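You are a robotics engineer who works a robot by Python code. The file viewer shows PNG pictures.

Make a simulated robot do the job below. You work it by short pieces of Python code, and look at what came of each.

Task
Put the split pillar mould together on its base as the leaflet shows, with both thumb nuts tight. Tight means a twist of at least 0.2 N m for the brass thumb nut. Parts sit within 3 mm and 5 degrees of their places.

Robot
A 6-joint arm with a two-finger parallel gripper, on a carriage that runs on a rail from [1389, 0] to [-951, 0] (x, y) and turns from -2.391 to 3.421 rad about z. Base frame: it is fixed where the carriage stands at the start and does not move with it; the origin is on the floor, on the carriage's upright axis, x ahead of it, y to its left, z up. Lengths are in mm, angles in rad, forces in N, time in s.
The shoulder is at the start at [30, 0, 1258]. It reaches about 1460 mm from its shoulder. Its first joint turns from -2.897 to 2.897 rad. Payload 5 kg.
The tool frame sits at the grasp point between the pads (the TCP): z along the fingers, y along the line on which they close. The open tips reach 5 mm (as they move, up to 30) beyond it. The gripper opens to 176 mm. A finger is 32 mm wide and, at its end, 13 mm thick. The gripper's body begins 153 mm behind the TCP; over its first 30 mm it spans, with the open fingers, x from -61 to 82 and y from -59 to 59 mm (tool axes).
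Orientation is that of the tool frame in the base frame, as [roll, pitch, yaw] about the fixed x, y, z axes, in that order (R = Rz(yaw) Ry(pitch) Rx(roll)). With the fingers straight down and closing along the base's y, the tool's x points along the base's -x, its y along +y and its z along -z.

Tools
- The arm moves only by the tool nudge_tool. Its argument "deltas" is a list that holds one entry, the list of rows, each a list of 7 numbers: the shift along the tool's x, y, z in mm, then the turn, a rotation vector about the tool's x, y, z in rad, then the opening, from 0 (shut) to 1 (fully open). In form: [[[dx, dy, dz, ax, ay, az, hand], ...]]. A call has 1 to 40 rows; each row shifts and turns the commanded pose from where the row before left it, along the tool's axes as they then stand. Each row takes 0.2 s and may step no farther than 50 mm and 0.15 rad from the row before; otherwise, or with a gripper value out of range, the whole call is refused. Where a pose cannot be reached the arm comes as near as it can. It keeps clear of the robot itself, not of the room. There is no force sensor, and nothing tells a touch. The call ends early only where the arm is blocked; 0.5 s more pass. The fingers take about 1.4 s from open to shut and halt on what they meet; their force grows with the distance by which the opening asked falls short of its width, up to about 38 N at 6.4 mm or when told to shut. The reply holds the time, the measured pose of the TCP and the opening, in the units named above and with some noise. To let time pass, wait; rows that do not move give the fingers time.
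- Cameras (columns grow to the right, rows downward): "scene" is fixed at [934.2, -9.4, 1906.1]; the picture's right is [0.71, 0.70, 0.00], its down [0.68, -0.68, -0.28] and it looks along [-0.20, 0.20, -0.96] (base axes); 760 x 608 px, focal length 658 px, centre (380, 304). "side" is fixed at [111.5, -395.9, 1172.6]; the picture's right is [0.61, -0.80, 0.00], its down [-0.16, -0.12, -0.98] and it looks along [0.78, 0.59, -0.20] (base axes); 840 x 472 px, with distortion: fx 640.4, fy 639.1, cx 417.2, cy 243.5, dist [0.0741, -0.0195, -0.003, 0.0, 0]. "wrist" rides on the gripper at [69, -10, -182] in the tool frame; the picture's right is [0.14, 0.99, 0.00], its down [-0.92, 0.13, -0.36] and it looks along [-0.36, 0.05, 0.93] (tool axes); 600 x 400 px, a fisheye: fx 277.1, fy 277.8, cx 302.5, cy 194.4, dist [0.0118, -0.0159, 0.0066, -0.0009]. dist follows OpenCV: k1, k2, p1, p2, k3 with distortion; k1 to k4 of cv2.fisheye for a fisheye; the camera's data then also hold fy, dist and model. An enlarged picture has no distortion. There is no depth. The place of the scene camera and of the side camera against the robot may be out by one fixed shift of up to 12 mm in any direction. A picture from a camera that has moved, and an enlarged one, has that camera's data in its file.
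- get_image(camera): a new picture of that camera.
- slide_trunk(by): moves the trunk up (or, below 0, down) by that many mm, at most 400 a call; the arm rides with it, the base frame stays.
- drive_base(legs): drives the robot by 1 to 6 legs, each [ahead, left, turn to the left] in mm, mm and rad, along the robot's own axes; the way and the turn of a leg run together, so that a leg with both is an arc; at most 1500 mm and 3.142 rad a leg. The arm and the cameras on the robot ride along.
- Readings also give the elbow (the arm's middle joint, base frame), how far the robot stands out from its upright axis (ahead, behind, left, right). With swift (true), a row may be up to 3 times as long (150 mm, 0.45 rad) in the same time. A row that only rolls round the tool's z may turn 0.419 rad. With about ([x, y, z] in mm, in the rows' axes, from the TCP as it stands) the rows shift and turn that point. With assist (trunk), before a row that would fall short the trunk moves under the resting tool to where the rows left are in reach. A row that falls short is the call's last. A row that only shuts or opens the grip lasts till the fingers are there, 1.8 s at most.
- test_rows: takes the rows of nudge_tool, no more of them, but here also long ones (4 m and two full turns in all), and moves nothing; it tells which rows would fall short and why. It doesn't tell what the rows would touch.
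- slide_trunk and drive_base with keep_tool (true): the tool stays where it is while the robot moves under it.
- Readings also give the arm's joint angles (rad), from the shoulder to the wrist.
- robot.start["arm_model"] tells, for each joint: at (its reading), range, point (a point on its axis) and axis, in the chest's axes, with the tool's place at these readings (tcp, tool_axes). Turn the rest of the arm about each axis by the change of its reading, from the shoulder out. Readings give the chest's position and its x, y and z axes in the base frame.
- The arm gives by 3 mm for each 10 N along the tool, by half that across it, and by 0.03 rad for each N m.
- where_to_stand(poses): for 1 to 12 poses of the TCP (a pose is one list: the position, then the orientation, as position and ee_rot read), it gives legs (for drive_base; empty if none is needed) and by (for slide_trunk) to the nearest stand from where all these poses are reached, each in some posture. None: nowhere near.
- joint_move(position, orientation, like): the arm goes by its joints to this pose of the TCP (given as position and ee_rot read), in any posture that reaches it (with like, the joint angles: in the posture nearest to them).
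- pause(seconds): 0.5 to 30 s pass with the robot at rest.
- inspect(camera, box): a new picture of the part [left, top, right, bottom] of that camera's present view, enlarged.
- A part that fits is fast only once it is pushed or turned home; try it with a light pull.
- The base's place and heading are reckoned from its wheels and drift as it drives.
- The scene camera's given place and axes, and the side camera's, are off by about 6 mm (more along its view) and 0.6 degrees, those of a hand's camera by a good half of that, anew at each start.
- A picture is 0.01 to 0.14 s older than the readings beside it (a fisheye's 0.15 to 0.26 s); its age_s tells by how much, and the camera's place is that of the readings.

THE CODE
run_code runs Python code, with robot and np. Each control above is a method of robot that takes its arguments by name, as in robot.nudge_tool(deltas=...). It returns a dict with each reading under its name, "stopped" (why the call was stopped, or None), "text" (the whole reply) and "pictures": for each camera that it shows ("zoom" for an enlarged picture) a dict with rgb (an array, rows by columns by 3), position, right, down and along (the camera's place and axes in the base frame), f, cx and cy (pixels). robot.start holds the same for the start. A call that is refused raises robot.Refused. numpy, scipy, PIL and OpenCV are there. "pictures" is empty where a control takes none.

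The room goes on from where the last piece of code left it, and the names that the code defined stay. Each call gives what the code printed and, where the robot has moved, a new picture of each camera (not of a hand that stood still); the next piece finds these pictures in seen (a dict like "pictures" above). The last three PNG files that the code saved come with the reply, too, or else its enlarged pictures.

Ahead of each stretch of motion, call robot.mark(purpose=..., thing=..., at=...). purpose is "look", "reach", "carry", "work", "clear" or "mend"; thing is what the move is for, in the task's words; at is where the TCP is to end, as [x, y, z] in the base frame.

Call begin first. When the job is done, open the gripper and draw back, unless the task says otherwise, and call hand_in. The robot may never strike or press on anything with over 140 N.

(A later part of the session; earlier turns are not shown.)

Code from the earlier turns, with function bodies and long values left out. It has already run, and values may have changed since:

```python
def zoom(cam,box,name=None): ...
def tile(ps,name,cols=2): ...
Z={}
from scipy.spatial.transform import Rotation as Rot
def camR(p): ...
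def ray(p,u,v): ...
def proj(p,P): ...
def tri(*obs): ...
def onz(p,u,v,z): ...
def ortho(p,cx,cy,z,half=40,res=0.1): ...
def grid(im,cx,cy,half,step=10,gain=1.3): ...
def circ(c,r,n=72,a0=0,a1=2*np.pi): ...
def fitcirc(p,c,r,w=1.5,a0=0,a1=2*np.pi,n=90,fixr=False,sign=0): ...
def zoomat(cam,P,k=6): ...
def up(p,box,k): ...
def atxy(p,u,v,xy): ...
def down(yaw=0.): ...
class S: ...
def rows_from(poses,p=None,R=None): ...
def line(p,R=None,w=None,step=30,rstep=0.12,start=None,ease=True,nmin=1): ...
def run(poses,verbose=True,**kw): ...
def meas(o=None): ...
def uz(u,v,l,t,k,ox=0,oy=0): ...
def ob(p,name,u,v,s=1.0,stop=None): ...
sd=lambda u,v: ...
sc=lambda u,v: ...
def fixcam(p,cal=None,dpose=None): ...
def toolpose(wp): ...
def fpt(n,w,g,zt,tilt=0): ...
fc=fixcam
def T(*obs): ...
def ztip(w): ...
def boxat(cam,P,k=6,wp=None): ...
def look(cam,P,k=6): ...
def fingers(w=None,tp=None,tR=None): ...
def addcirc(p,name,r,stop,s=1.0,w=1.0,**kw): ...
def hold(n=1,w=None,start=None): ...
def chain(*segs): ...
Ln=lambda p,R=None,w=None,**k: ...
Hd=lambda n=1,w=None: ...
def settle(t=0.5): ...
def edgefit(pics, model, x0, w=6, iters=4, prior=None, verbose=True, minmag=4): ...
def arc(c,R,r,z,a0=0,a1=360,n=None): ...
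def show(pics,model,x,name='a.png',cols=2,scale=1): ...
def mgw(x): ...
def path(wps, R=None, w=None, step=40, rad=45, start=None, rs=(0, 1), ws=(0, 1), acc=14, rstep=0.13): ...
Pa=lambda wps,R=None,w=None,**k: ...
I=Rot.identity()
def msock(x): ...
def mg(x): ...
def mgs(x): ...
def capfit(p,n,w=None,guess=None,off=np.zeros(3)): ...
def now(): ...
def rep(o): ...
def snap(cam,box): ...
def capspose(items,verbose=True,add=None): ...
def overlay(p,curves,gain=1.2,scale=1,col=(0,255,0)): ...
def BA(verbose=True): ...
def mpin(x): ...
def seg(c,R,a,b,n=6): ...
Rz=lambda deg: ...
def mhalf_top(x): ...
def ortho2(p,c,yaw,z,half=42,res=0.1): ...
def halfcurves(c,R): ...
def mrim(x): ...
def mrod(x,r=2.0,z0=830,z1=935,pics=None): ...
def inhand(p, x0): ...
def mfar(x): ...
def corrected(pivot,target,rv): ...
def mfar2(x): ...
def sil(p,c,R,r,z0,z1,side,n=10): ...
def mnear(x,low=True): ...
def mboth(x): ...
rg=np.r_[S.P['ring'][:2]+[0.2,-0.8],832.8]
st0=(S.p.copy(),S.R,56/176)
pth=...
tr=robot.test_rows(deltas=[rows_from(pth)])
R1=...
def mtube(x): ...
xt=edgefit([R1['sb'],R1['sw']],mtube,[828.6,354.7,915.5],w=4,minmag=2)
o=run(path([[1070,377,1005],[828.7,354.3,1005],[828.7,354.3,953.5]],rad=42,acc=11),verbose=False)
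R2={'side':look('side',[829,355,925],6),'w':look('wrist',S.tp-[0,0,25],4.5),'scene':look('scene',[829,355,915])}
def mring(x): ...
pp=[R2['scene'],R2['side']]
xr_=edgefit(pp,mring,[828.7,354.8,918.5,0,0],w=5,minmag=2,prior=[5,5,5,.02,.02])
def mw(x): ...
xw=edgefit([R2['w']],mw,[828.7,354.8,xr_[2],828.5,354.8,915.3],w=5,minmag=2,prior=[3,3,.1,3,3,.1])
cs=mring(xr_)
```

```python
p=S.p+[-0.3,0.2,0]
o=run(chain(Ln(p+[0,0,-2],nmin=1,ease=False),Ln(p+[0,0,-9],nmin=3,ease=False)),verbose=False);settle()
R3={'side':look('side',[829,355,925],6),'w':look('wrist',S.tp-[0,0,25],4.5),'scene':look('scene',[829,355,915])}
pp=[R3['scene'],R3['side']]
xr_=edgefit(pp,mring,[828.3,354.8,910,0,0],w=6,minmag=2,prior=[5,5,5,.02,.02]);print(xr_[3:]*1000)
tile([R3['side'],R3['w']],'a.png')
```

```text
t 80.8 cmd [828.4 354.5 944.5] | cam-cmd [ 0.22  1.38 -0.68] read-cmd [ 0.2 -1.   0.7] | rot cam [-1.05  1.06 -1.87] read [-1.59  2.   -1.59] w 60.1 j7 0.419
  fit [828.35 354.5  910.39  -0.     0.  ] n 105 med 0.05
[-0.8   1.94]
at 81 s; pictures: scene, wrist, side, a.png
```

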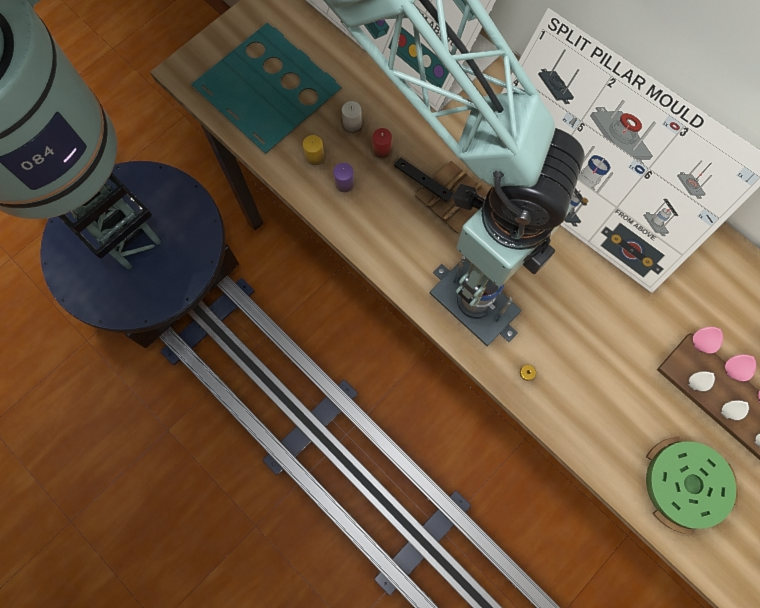

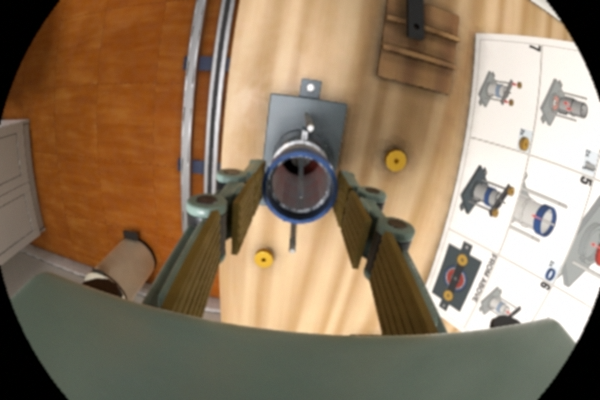

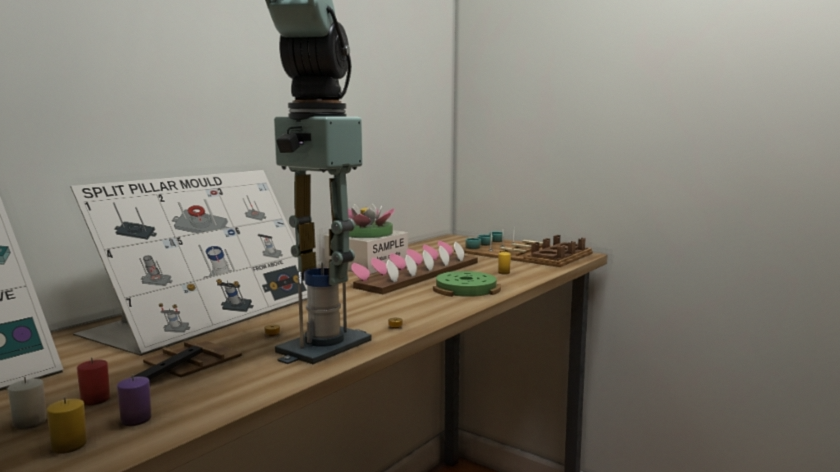

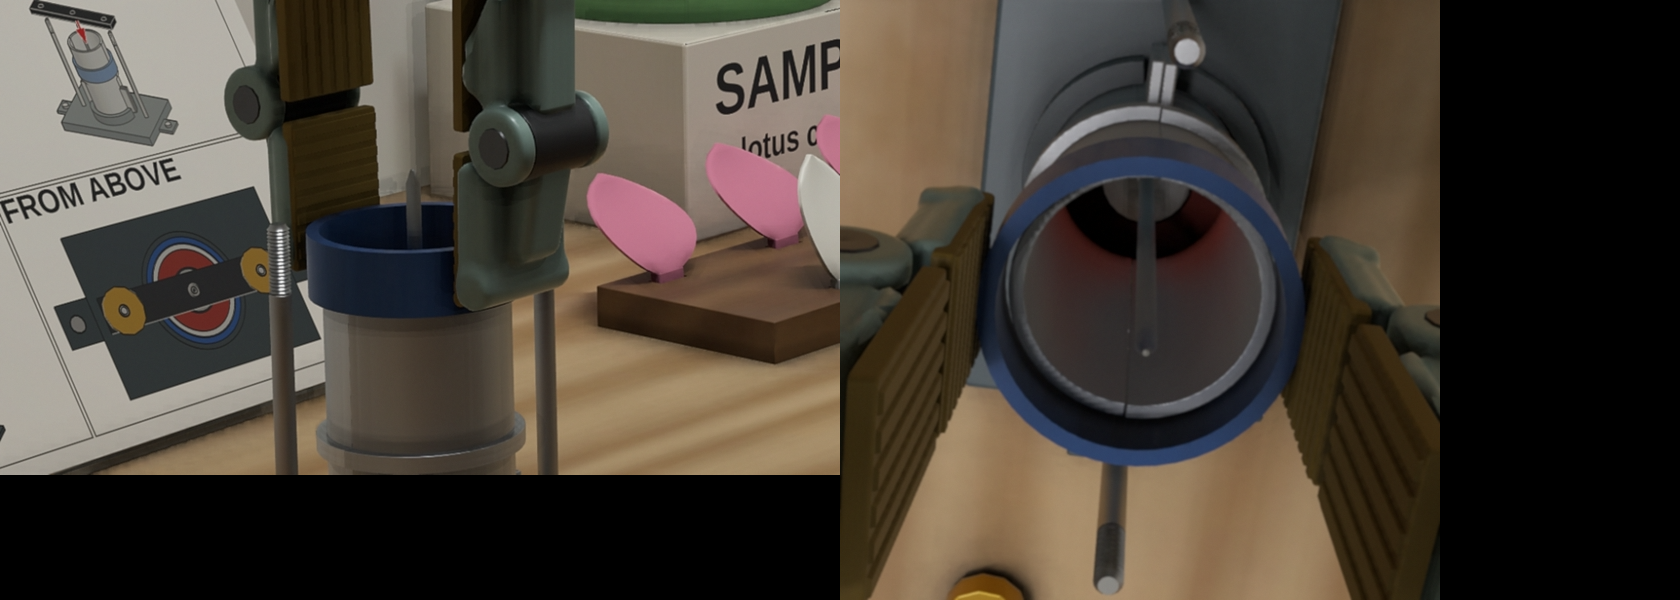

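```python
o=run(line(S.p+[0.05,0.35,-40.2],step=9),verbose=False);settle()
R4={'side':look('side',[829,355,885],6),'w':look('wrist',S.tp-[0,0,15],4.5),'scene':look('scene',[829,355,885])}
pp=[R4['scene'],R4['side']]
xr_=edgefit(pp,mring,[828.4,354.9,870.4,0,0],w=5,minmag=2,prior=[5,5,5,.02,.02]);print(xr_[3:]*1000)
Z['bar_s']=look('scene',S.P['barM']);Z['bar_d']=look('side',S.P['barM'])
tile([R4['side'],R4['w'],Z['bar_s'],Z['bar_d']],'a.png')
```

```text
t 82.9 cmd [828.45 354.85 904.3 ] | cam-cmd [0.21 1.07 0.92] read-cmd [-0.05 -0.15  2.  ] | rot cam [-1.36 -1.87 -1.94] read [-1.59  0.   -1.59] w 60.1 j7 0.422
  fit [827.99 354.93 871.54  -0.     0.  ] n 91 med 0.08
[-1.47  0.  ]
at 83 s; pictures: scene, wrist, side, a.png
```

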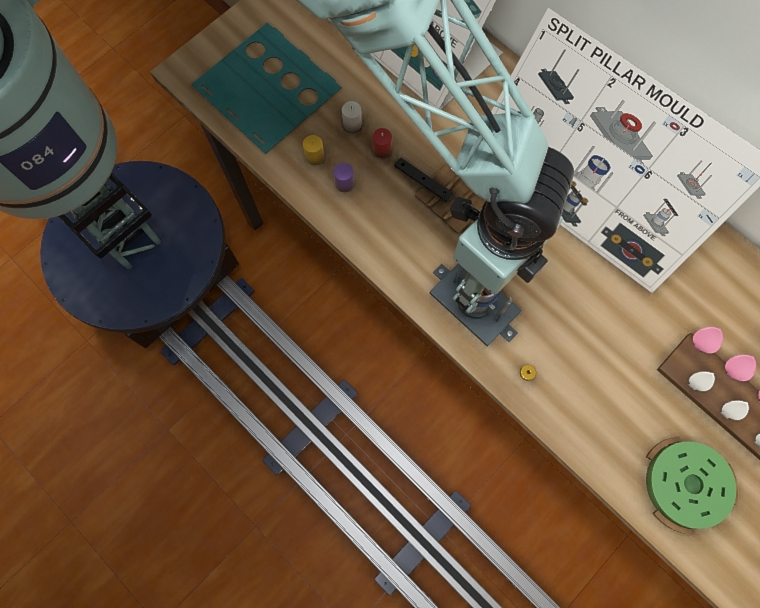

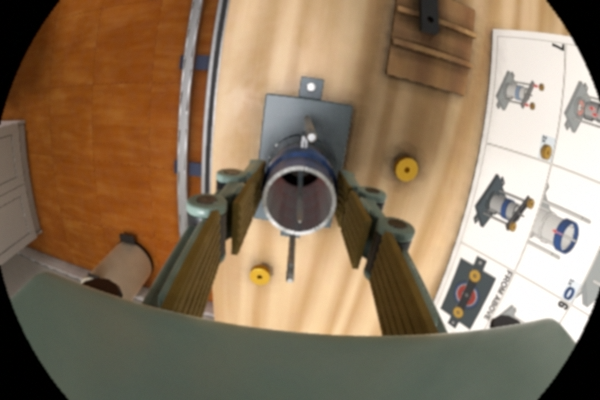

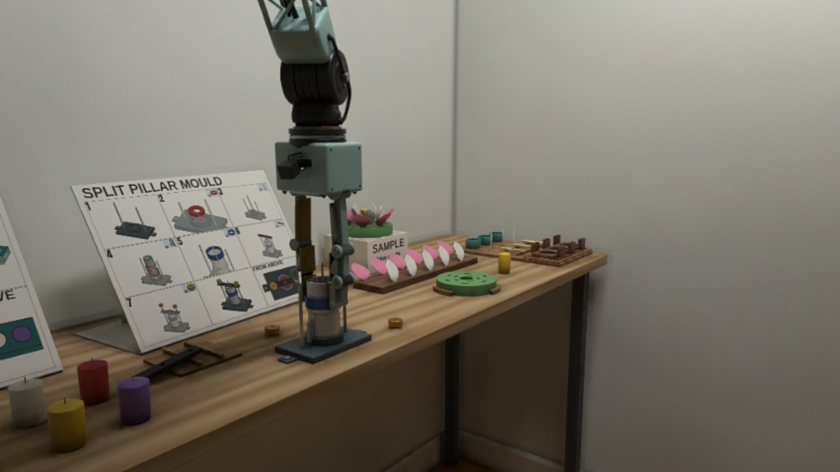

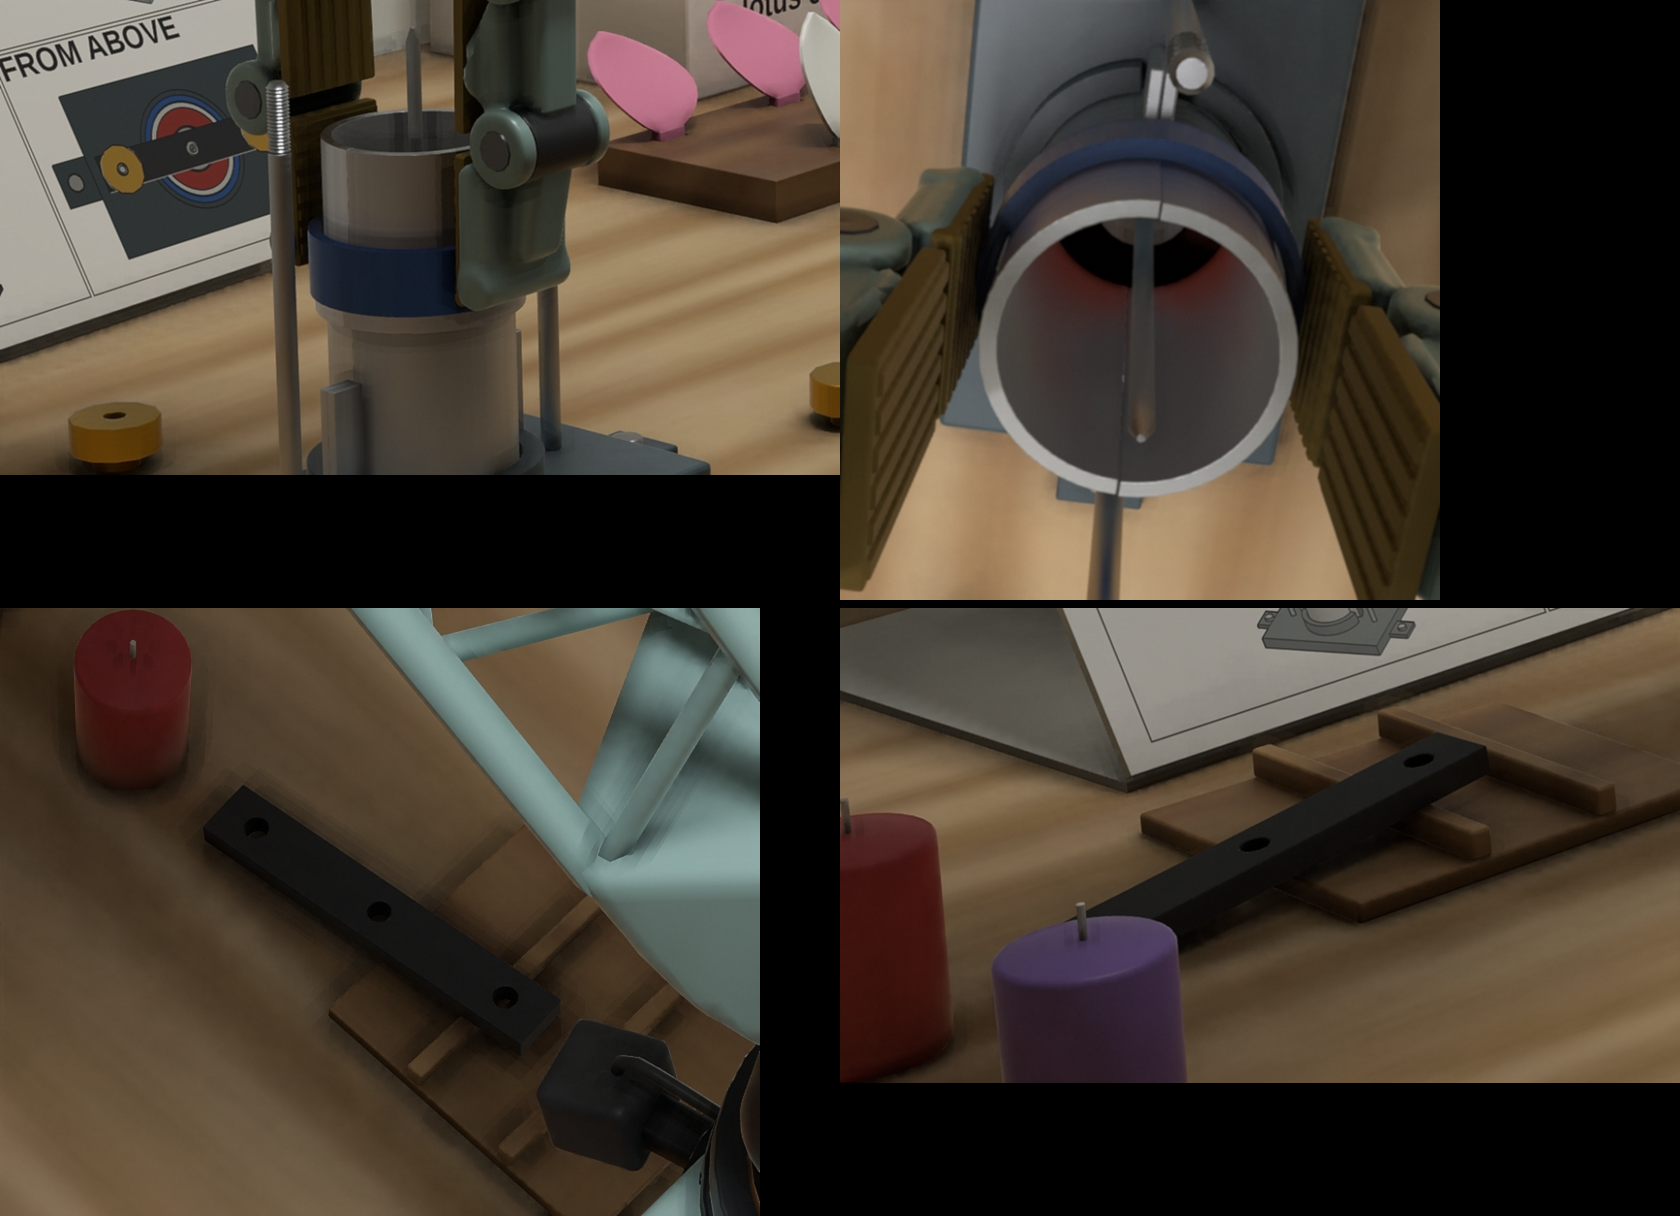

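```python
u=S.P['barR']-S.P['barL'];u/=np.linalg.norm(u);v=np.cross([0,0,1],u);v/=np.linalg.norm(v);n=np.cross(u,v)
RB=Rot.from_matrix(np.stack([-u,v,-n],1));Mc=(S.P['barL']+S.P['barM']+S.P['barR'])/3
gb=Mc+23.6*n+[0,-0.5,0]
robot.mark(purpose='clear',thing='blue ring',at=[828.4,354.9,1000])
o=run(hold(1,70),verbose=False)
robot.mark(purpose='reach',thing='black bar',at=list(map(float,gb)))
o=run(path([[828.4,354.9,1008],gb+150*n,gb],R=RB,w=36,rs=(0.25,0.7),ws=(0.3,0.7),rad=40,step=44),verbose=False);settle()
B1={'side':look('side',S.tp-[0,0,10],6),'w':look('wrist',Mc,3),'scene':look('scene',Mc),'db':look('side',[829,356,840]),'sb':look('scene',[829,356,860]),'sw':look('side',[829,356,885],4.5)}
P=capspose([(B1['scene'],('L',-1,-1)),(B1['scene'],('U',-1,-1)),(B1['scene'],('L',-1,1)),(B1['side'],('L',1,-1)),(B1['side'],('L',1,1))],add='B1')
print('bar in tool',S.tR.inv().apply(Mc-P))
hs=[arc(S.P[k],Rot.from_matrix(np.stack([u,v,n],1)),3.7,0) for k in ('barL','barM','barR')]
tile([overlay(fc(B1[k]),fingers()+hs,gain=1.5) for k in ('side','w')]+[B1['sw'],B1['sb']],'a.png')
```

```text
t 87.8 cmd [598.02 460.22 838.3 ] | cam-cmd [-0.6   0.19 -0.31] read-cmd [-1.22 -2.42  0.8 ] | rot cam [1.29 1.32 0.23] read [1.5  1.16 0.71] w 36.0 j7 1.199
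  caps pos [597.41 459.62 838.63] -cmd [-0.61 -0.6   0.33] dw 0.1 res [-0.04  0.12 -0.01 -0.51  0.04  0.02  0.33 -0.16 -0.06  0.33]
bar in tool [-0.65  1.04 24.02]
at 88 s; pictures: scene, wrist, side, a.png
```

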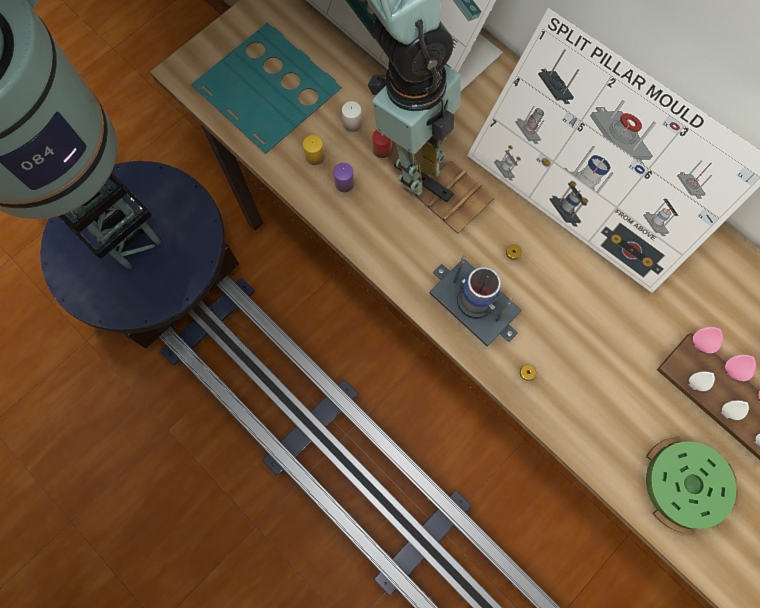

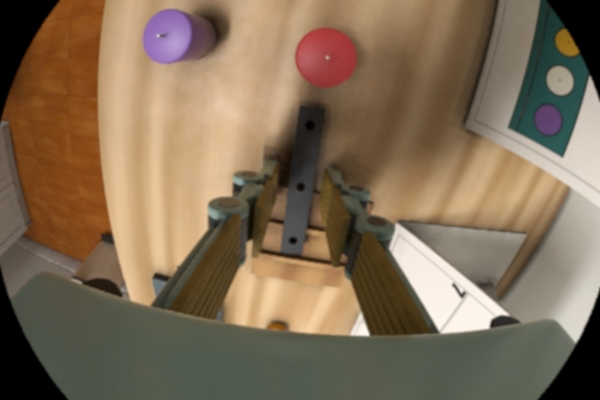

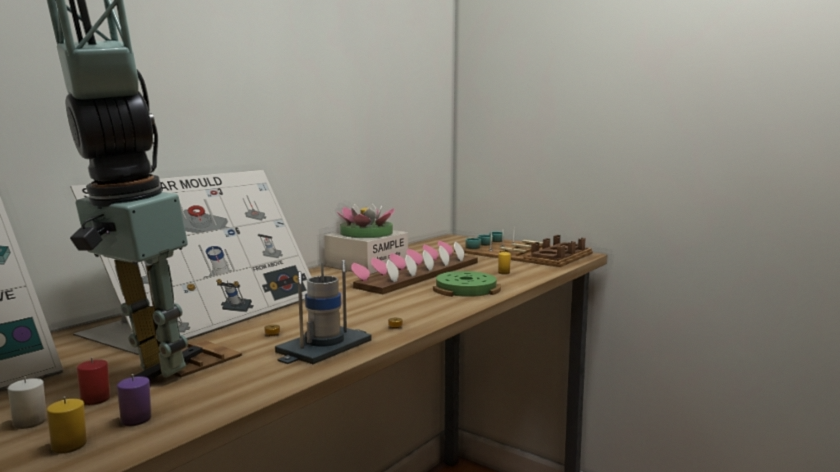

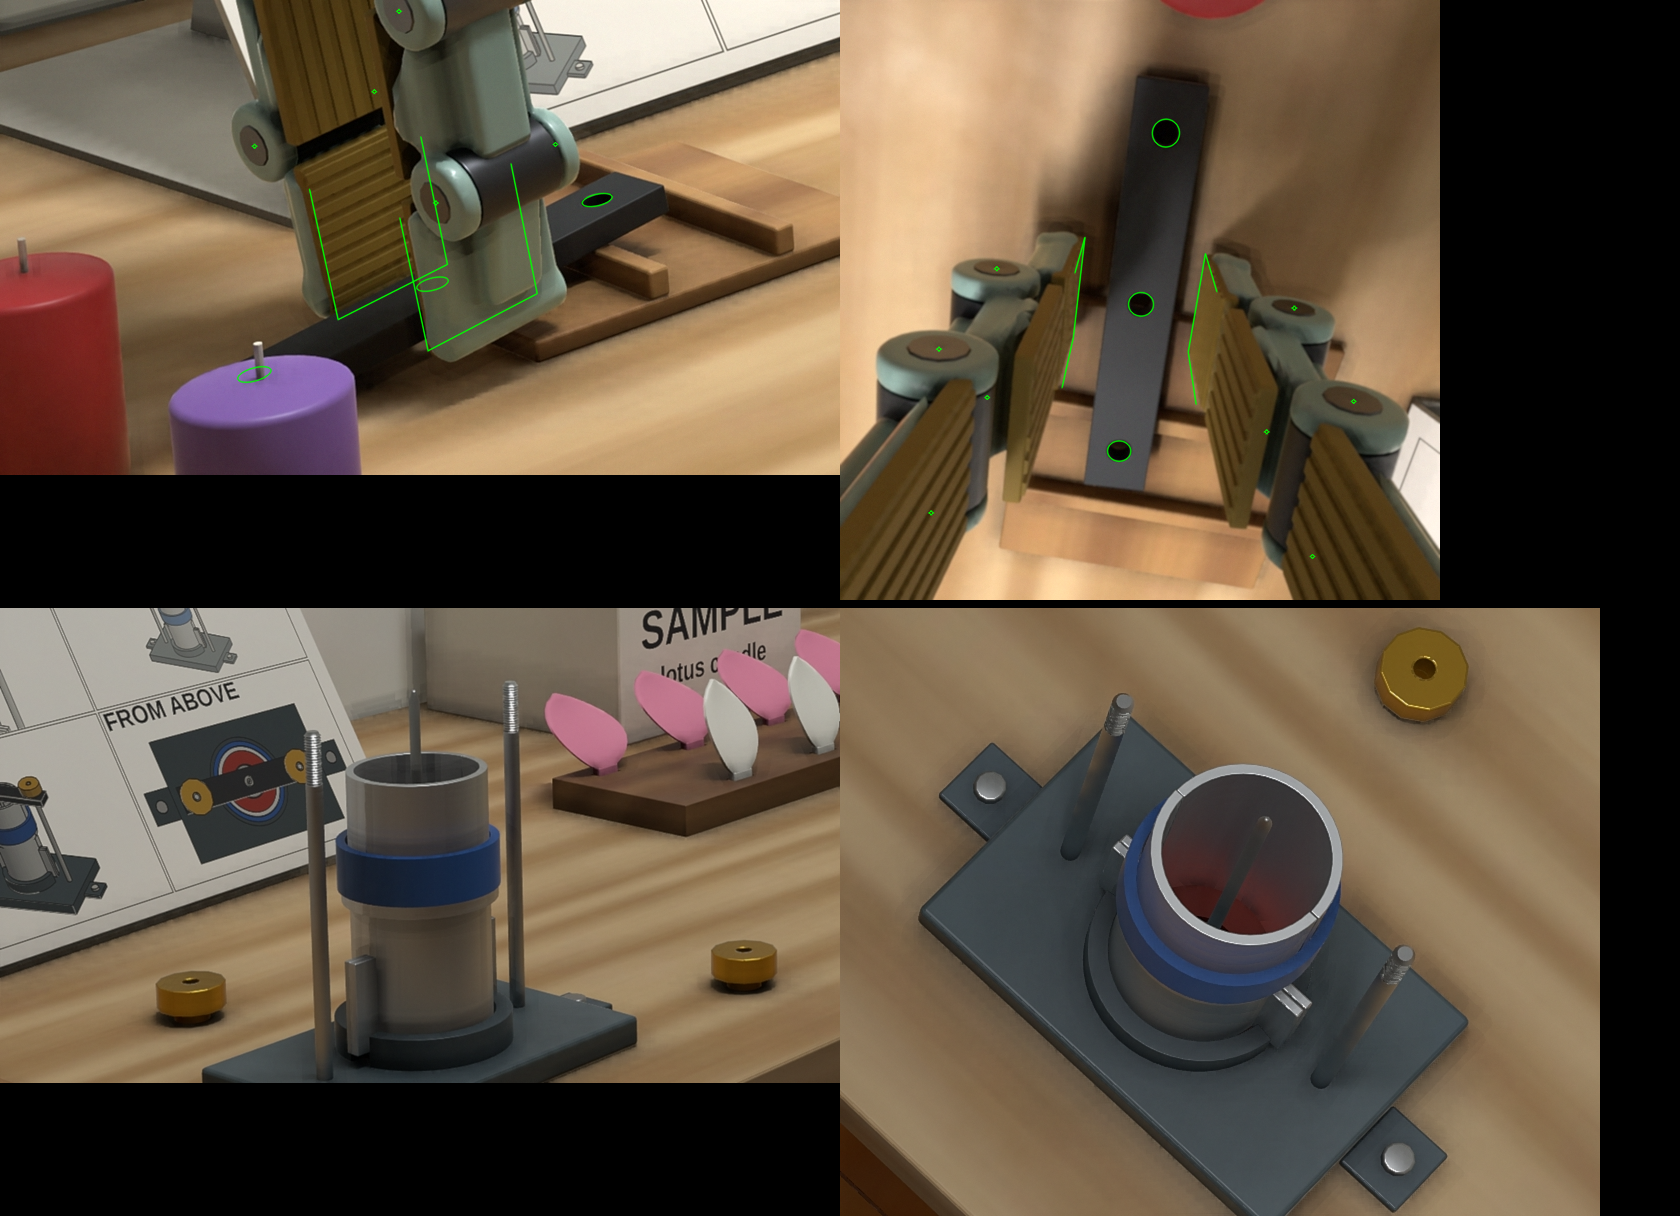

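```python
o=run(chain(Ln(S.p+S.R.apply([-0.6,1.0,0.7]),w=28,nmin=1),Hd(1,14),Hd(1)),verbose=False);rep(o)
robot.mark(purpose='carry',thing='black bar',at=[828.9,355.1,946.8])
o=run(path([S.p+[-4,0,180],[828.9,354.8,1018],[828.9,354.8,978]],R=down(0),rs=(0.15,0.7),rad=45,acc=11),verbose=False);settle()
B2={'side':look('side',[829,355,945],6),'w':look('wrist',S.tp-[0,0,25],3.4),'scene':look('scene',[829,355,945]),'wl':look('wrist',S.tp+[-50,0,-30],6),'wr':look('wrist',S.tp+[35,0,-30],6)}
tile([overlay(fc(B2[k]),[],gain=1.5) for k in ('side','scene','wl','wr')],'a.png')
```

```text
t 89.0 cmd [598.64 461.27 837.68] | cam-cmd [-1.24 -0.63  0.18] read-cmd [-0.44 -0.47  0.42] | rot cam [ 0.61  0.4  -1.55] read [1.5  1.16 0.71] w 20.1 j7 1.194
t 92.9 cmd [828.9 354.8 978. ] | cam-cmd [-0.53  0.06 -1.45] read-cmd [ 0.   0.4 -0.8] | rot cam [-2.39  1.84 -0.09] read [0.59 3.   0.59] w 20.1 j7 0.415
at 93 s; pictures: scene, wrist, side, a.png
```

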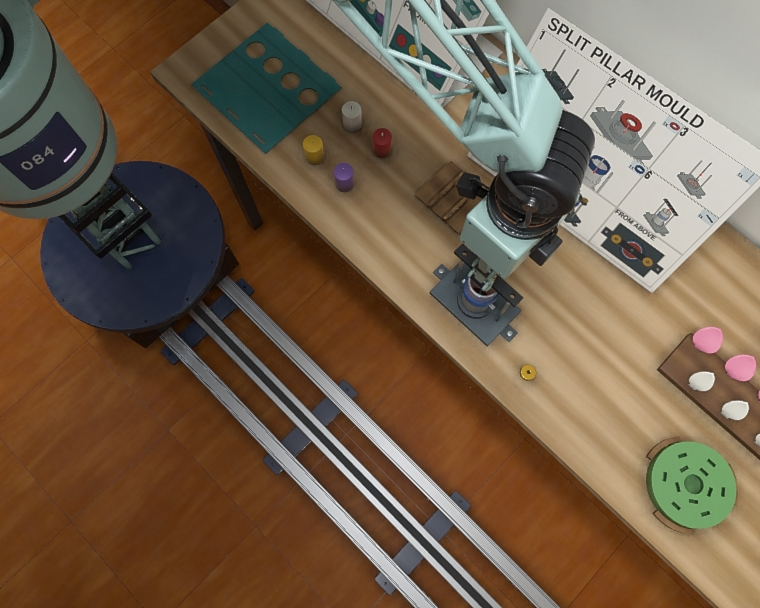

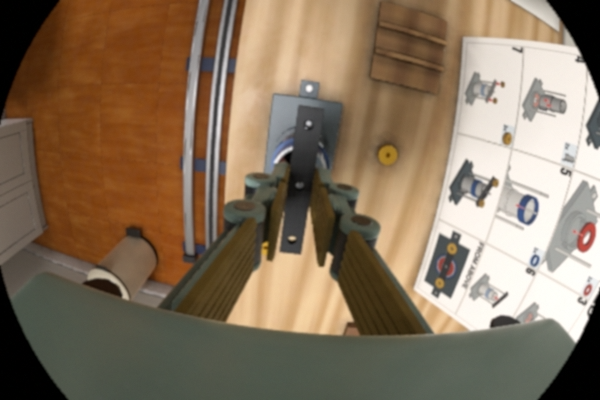

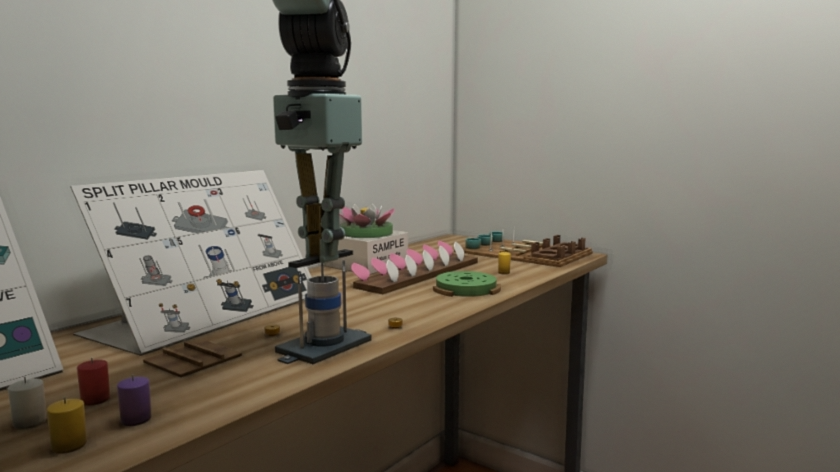

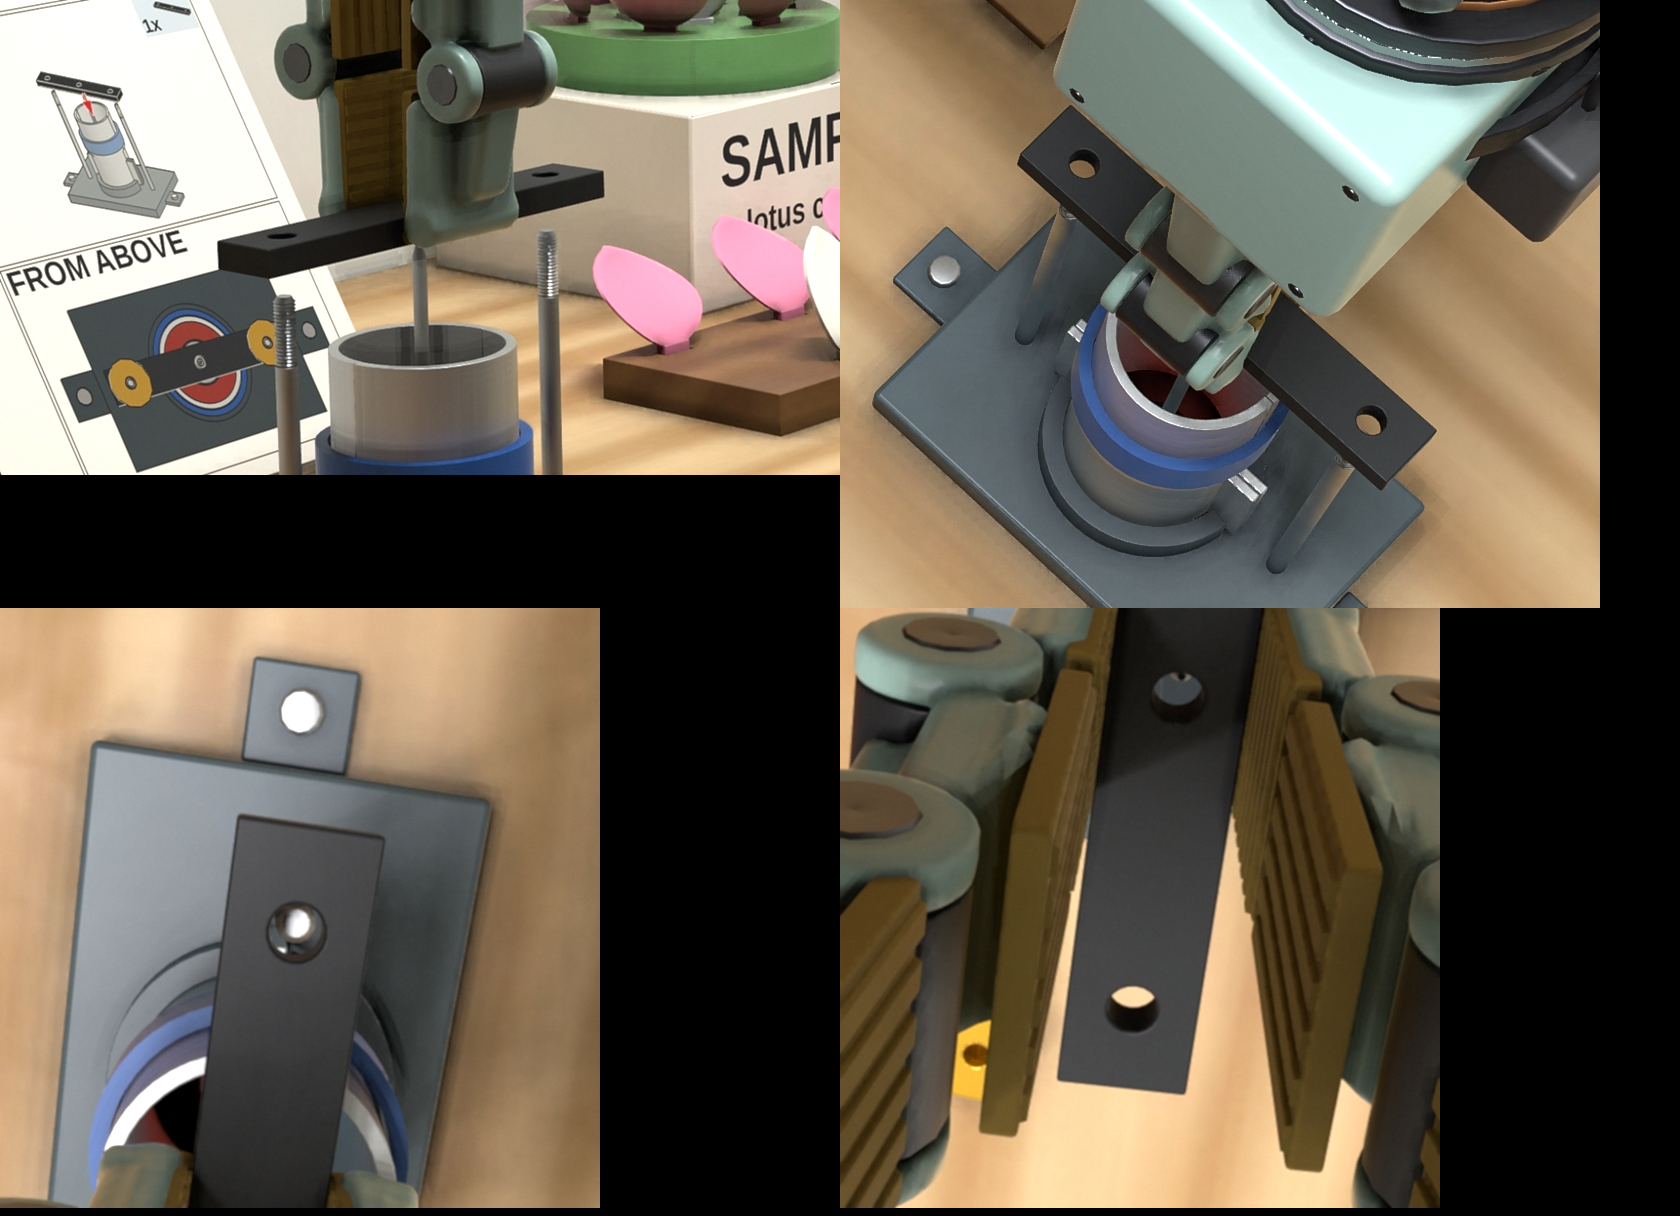

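```python
def mbar(x):
    c=x[:3];R=Rot.from_rotvec(x[3:6]);L,W,Tk=x[6:9]
    cs=[]
    for sx in (-1,1):
        h=c+R.apply([sx*50,0,0])
        cs+=[(0,arc(h,R,3.9,0,190,370,14)),(0,seg(c,R,[sx*L,-W+2,0],[sx*L,W-2,0]) if sx>0 else seg(c,R,[sx*L,-W+2,0],[sx*L,W-2,0]))]
    cs+=[(0,seg(c,R,[30,W,0],[60,W,0],10)),(0,seg(c,R,[-61,W,0],[-50,W,0],5)),(0,seg(c,R,[40,-W,-Tk],[60,-W,-Tk],8)),(0,seg(c,R,[-61,-W,-Tk],[-52,-W,-Tk],5)),
      (1,seg(c,R,[-60,W,0],[-35,W,0],10)),(1,seg(c,R,[-L,W,-1],[-L,W,-7],6)),(1,seg(c,R,[-L,-W+2,-Tk],[-L,W-2,-Tk],6)),(1,seg(c,R,[-60,-W,-Tk],[-25,-W,-Tk],10)),(1,seg(c,R,[35,-W,-Tk],[60,-W,-Tk],10)),(1,seg(c,R,[L,-W,-1],[L,-W,-7],6)),(1,seg(c,R,[L,-W+2,0],[L,W-2,0],6))]
    return cs
pp=[B2['scene'],B2['side']]
xb=edgefit(pp,mbar,[828.9,355,954.4,0,0,0,63,10,8],w=6,minmag=2);print(xb[3:6]*1000)
POST={}
for nm,px in (('L',779),('R',878.8)):
    q=[B1['sb'],B1['sw']]
    def mp(x):
        return [(0,arc([x[0],x[1],x[2]],I,2.0,0,0,345,16)),(1,sil(q[1],[x[0],x[1],x[2]],I,3.0,-45,-22,1)),(1,sil(q[1],[x[0],x[1],x[2]],I,3.0,-45,-22,-1))]
    POST[nm]=edgefit(q,mp,[px,355.1,938.4],w=3,minmag=1.5,prior=[2,2,.2])
print('pin top',T((B1['sb'],426,211),(B1['sw'],414,82)))
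Rb=Rot.from_rotvec(xb[3:6]);print('holes (bottom)',[xb[:3]+Rb.apply([s*50,0,-8]) for s in (-1,0,1)])
hw=[fitcirc(fc(B2[k]),xb[:3]+Rb.apply([s*50,0,0]),3.9,w=1) for k,s in (('wl',-1),('wr',0),('wr',1))];print(hw)
print('postL in wrist',fitcirc(fc(B2['wl']),POST['L'],2,w=.8))
show(pp,mbar,xb)
```

```text
fit [828.46 354.96 954.82  -0.01   0.     0.    63.85   9.79   7.71] n 122 med 0.1
[-13.68   0.46   2.55]
  fit [778.82 355.34 938.38] n 39 med 0.2
  fit [878.69 355.4  938.36] n 39 med 0.21
pin top (array([828.72, 355.27, 944.36]), [0.0, 0.0])
holes (bottom) [array([778.46, 354.72, 946.85]), array([828.46, 354.85, 946.82]), array([878.46, 354.98, 946.8 ])]
[(array([778.94, 354.81, 954.85]), 4.12, 0.05), (array([829.01, 354.96, 954.82]), 3.82, 0.07), (array([878.79, 354.89, 954.8 ]), 3.95, 0.06)]
postL in wrist (array([779.39, 355.56, 938.38]), 1.78, 0.11)
at 93 s; pictures: a.png
```

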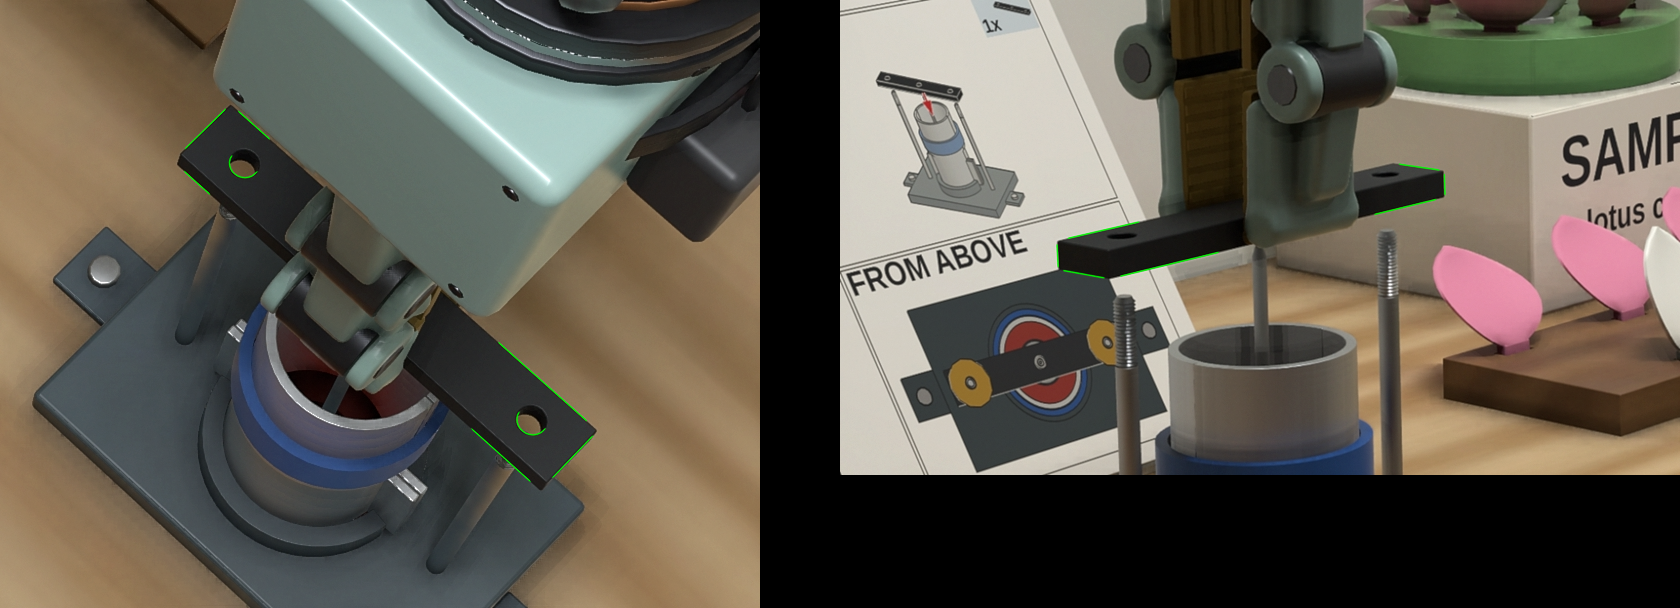

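```python
p,R=corrected(xb[:3],xb[:3]+[0.35,0.55,0],np.array([0.003,0,-0.0015]))
o=run(chain(Ln(p+[0,0,-3],R,nmin=2,ease=False),Ln(p+[0,0,-15],nmin=4,ease=False)),verbose=False);settle()
B3={'side':look('side',[829,355,945],6),'scene':look('scene',[829,355,945]),'w':look('wrist',S.tp-[0,0,25],3.4)}
pp=[B3['scene'],B3['side']]
xb=edgefit(pp,mbar,[828.8,355.4,939.8,0,0,0,63.85,9.8,7.7],w=4,minmag=2);print(xb[3:6]*1000)
tile([overlay(fc(B3[k]),[],gain=1.4) for k in ('side','w')],'a.png')
```

```text
t 94.9 cmd [829.25 355.28 963.  ] | cam-cmd [ 0.09  0.26 -0.15] read-cmd [ 0.75 -0.18  0.3 ] | rot cam [ 1.59 -2.96  1.51] read [ 2.59 -3.    0.91] w 20.1 j7 0.41
  fit [829.27 355.82 940.31  -0.01  -0.     0.    63.83   9.77   7.67] n 117 med 0.2
[-6.1  -4.54  2.52]
at 95 s; pictures: scene, wrist, side, a.png
```

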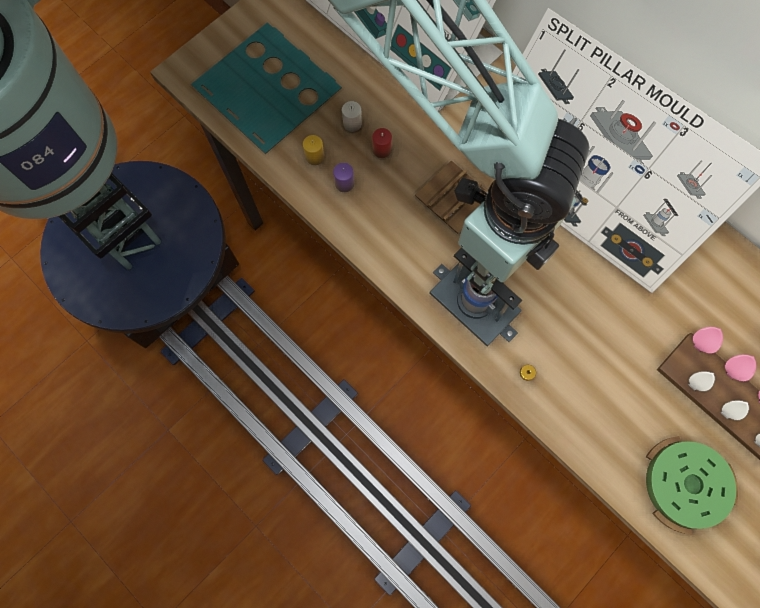

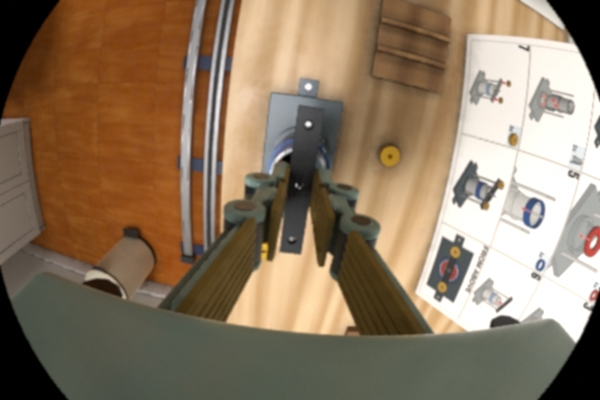

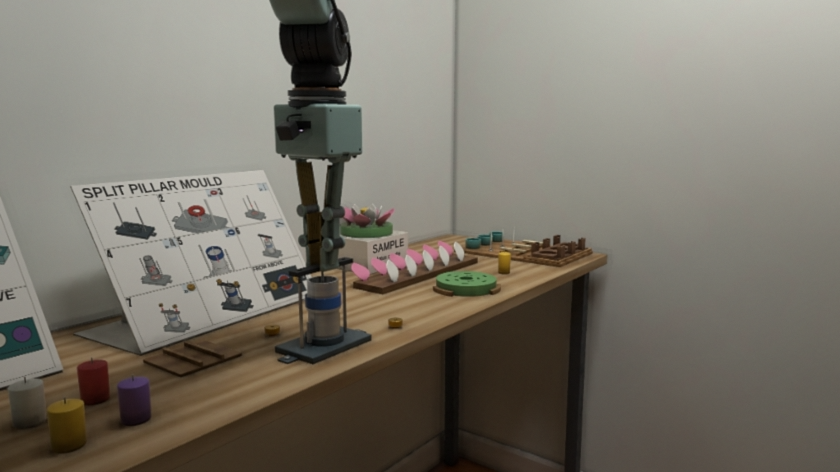

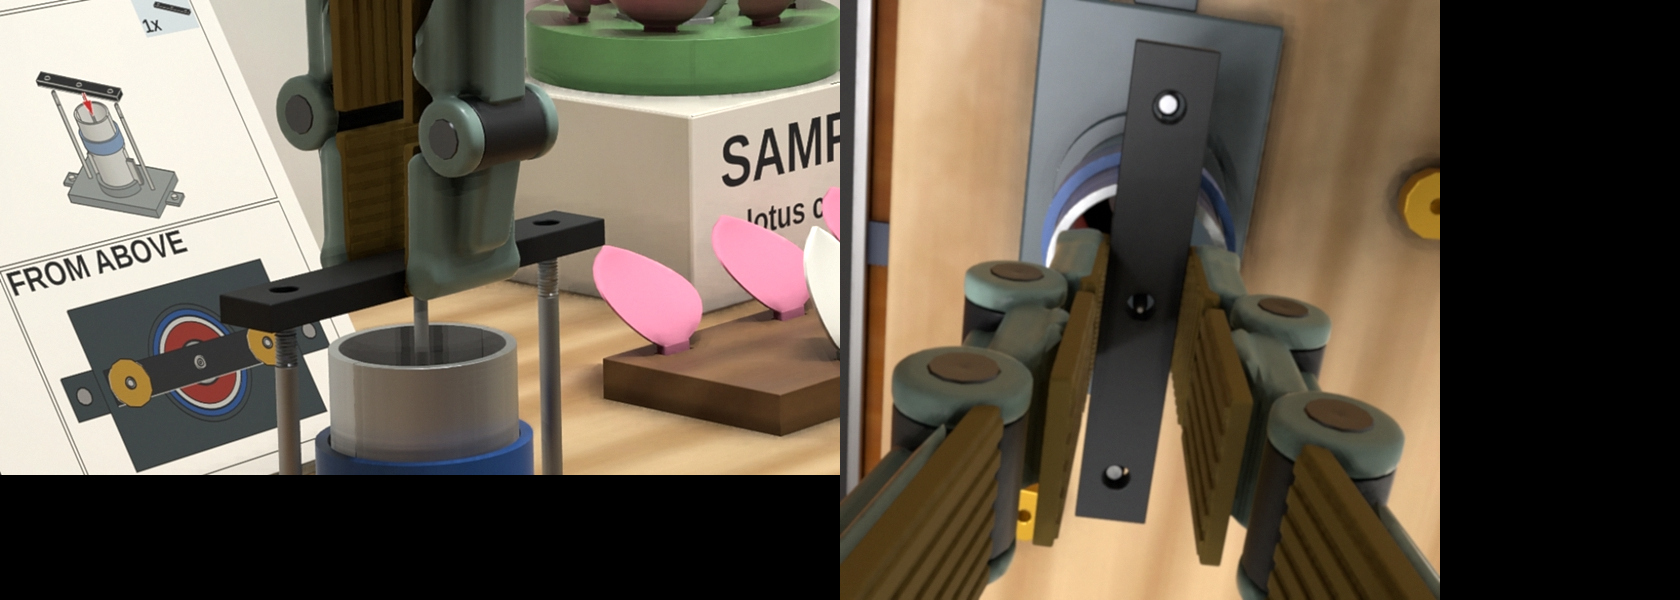

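```python
o=run(line(S.p+[-0.4,-0.35,-17.0],step=6),verbose=False);settle()
B4={'side':look('side',[829,355,945],6),'scene':look('scene',[829,355,945]),'w':look('wrist',S.tp-[0,0,25],3.4)}
pp=[B4['scene'],B4['side']]
xb=edgefit(pp,mbar,[828.8,355.4,923.3,0,0,0,63.85,9.8,7.7],w=4,minmag=2);print(xb[3:6]*1000)
NS_={'A':look('scene',S.P['nutA']),'B':look('wrist',S.P['nutB'],6),'Ad':look('side',S.P['nutA']),'Bd':look('side',S.P['nutB'])}
def mnut(x,i=0,ap=None):
    c=x[:3];out=[]
    for k in range(12):
        R=Rz(x[3]+30*k);out.append((i,seg(c,R,[x[4],-2,0],[x[4],2,0],3)))
    return out
tile([overlay(fc(B4['side']),[],gain=1.4),B4['w'],grid(ortho(fc(NS_['A']),*S.P['nutA'],half=18,res=.06),*S.P['nutA'][:2],18,5),grid(ortho(fc(B1['sb']),*S.P['nutB'],half=18,res=.06),*S.P['nutB'][:2],18,5)],'a.png')
```

```text
t 96.7 cmd [828.85 354.93 946.  ] | cam-cmd [ 1.26  1.54 -0.26] read-cmd [ 0.05 -0.73  0.  ] | rot cam [1.06 0.03 0.5 ] read [ 2.59 -2.    0.91] w 20.1 j7 0.41
  fit [829.42 356.08 923.42  -0.03  -0.     0.    63.8    9.77   8.01] n 116 med 0.25
[-25.27  -3.11   1.5 ]
at 97 s; pictures: scene, wrist, side, a.png
```

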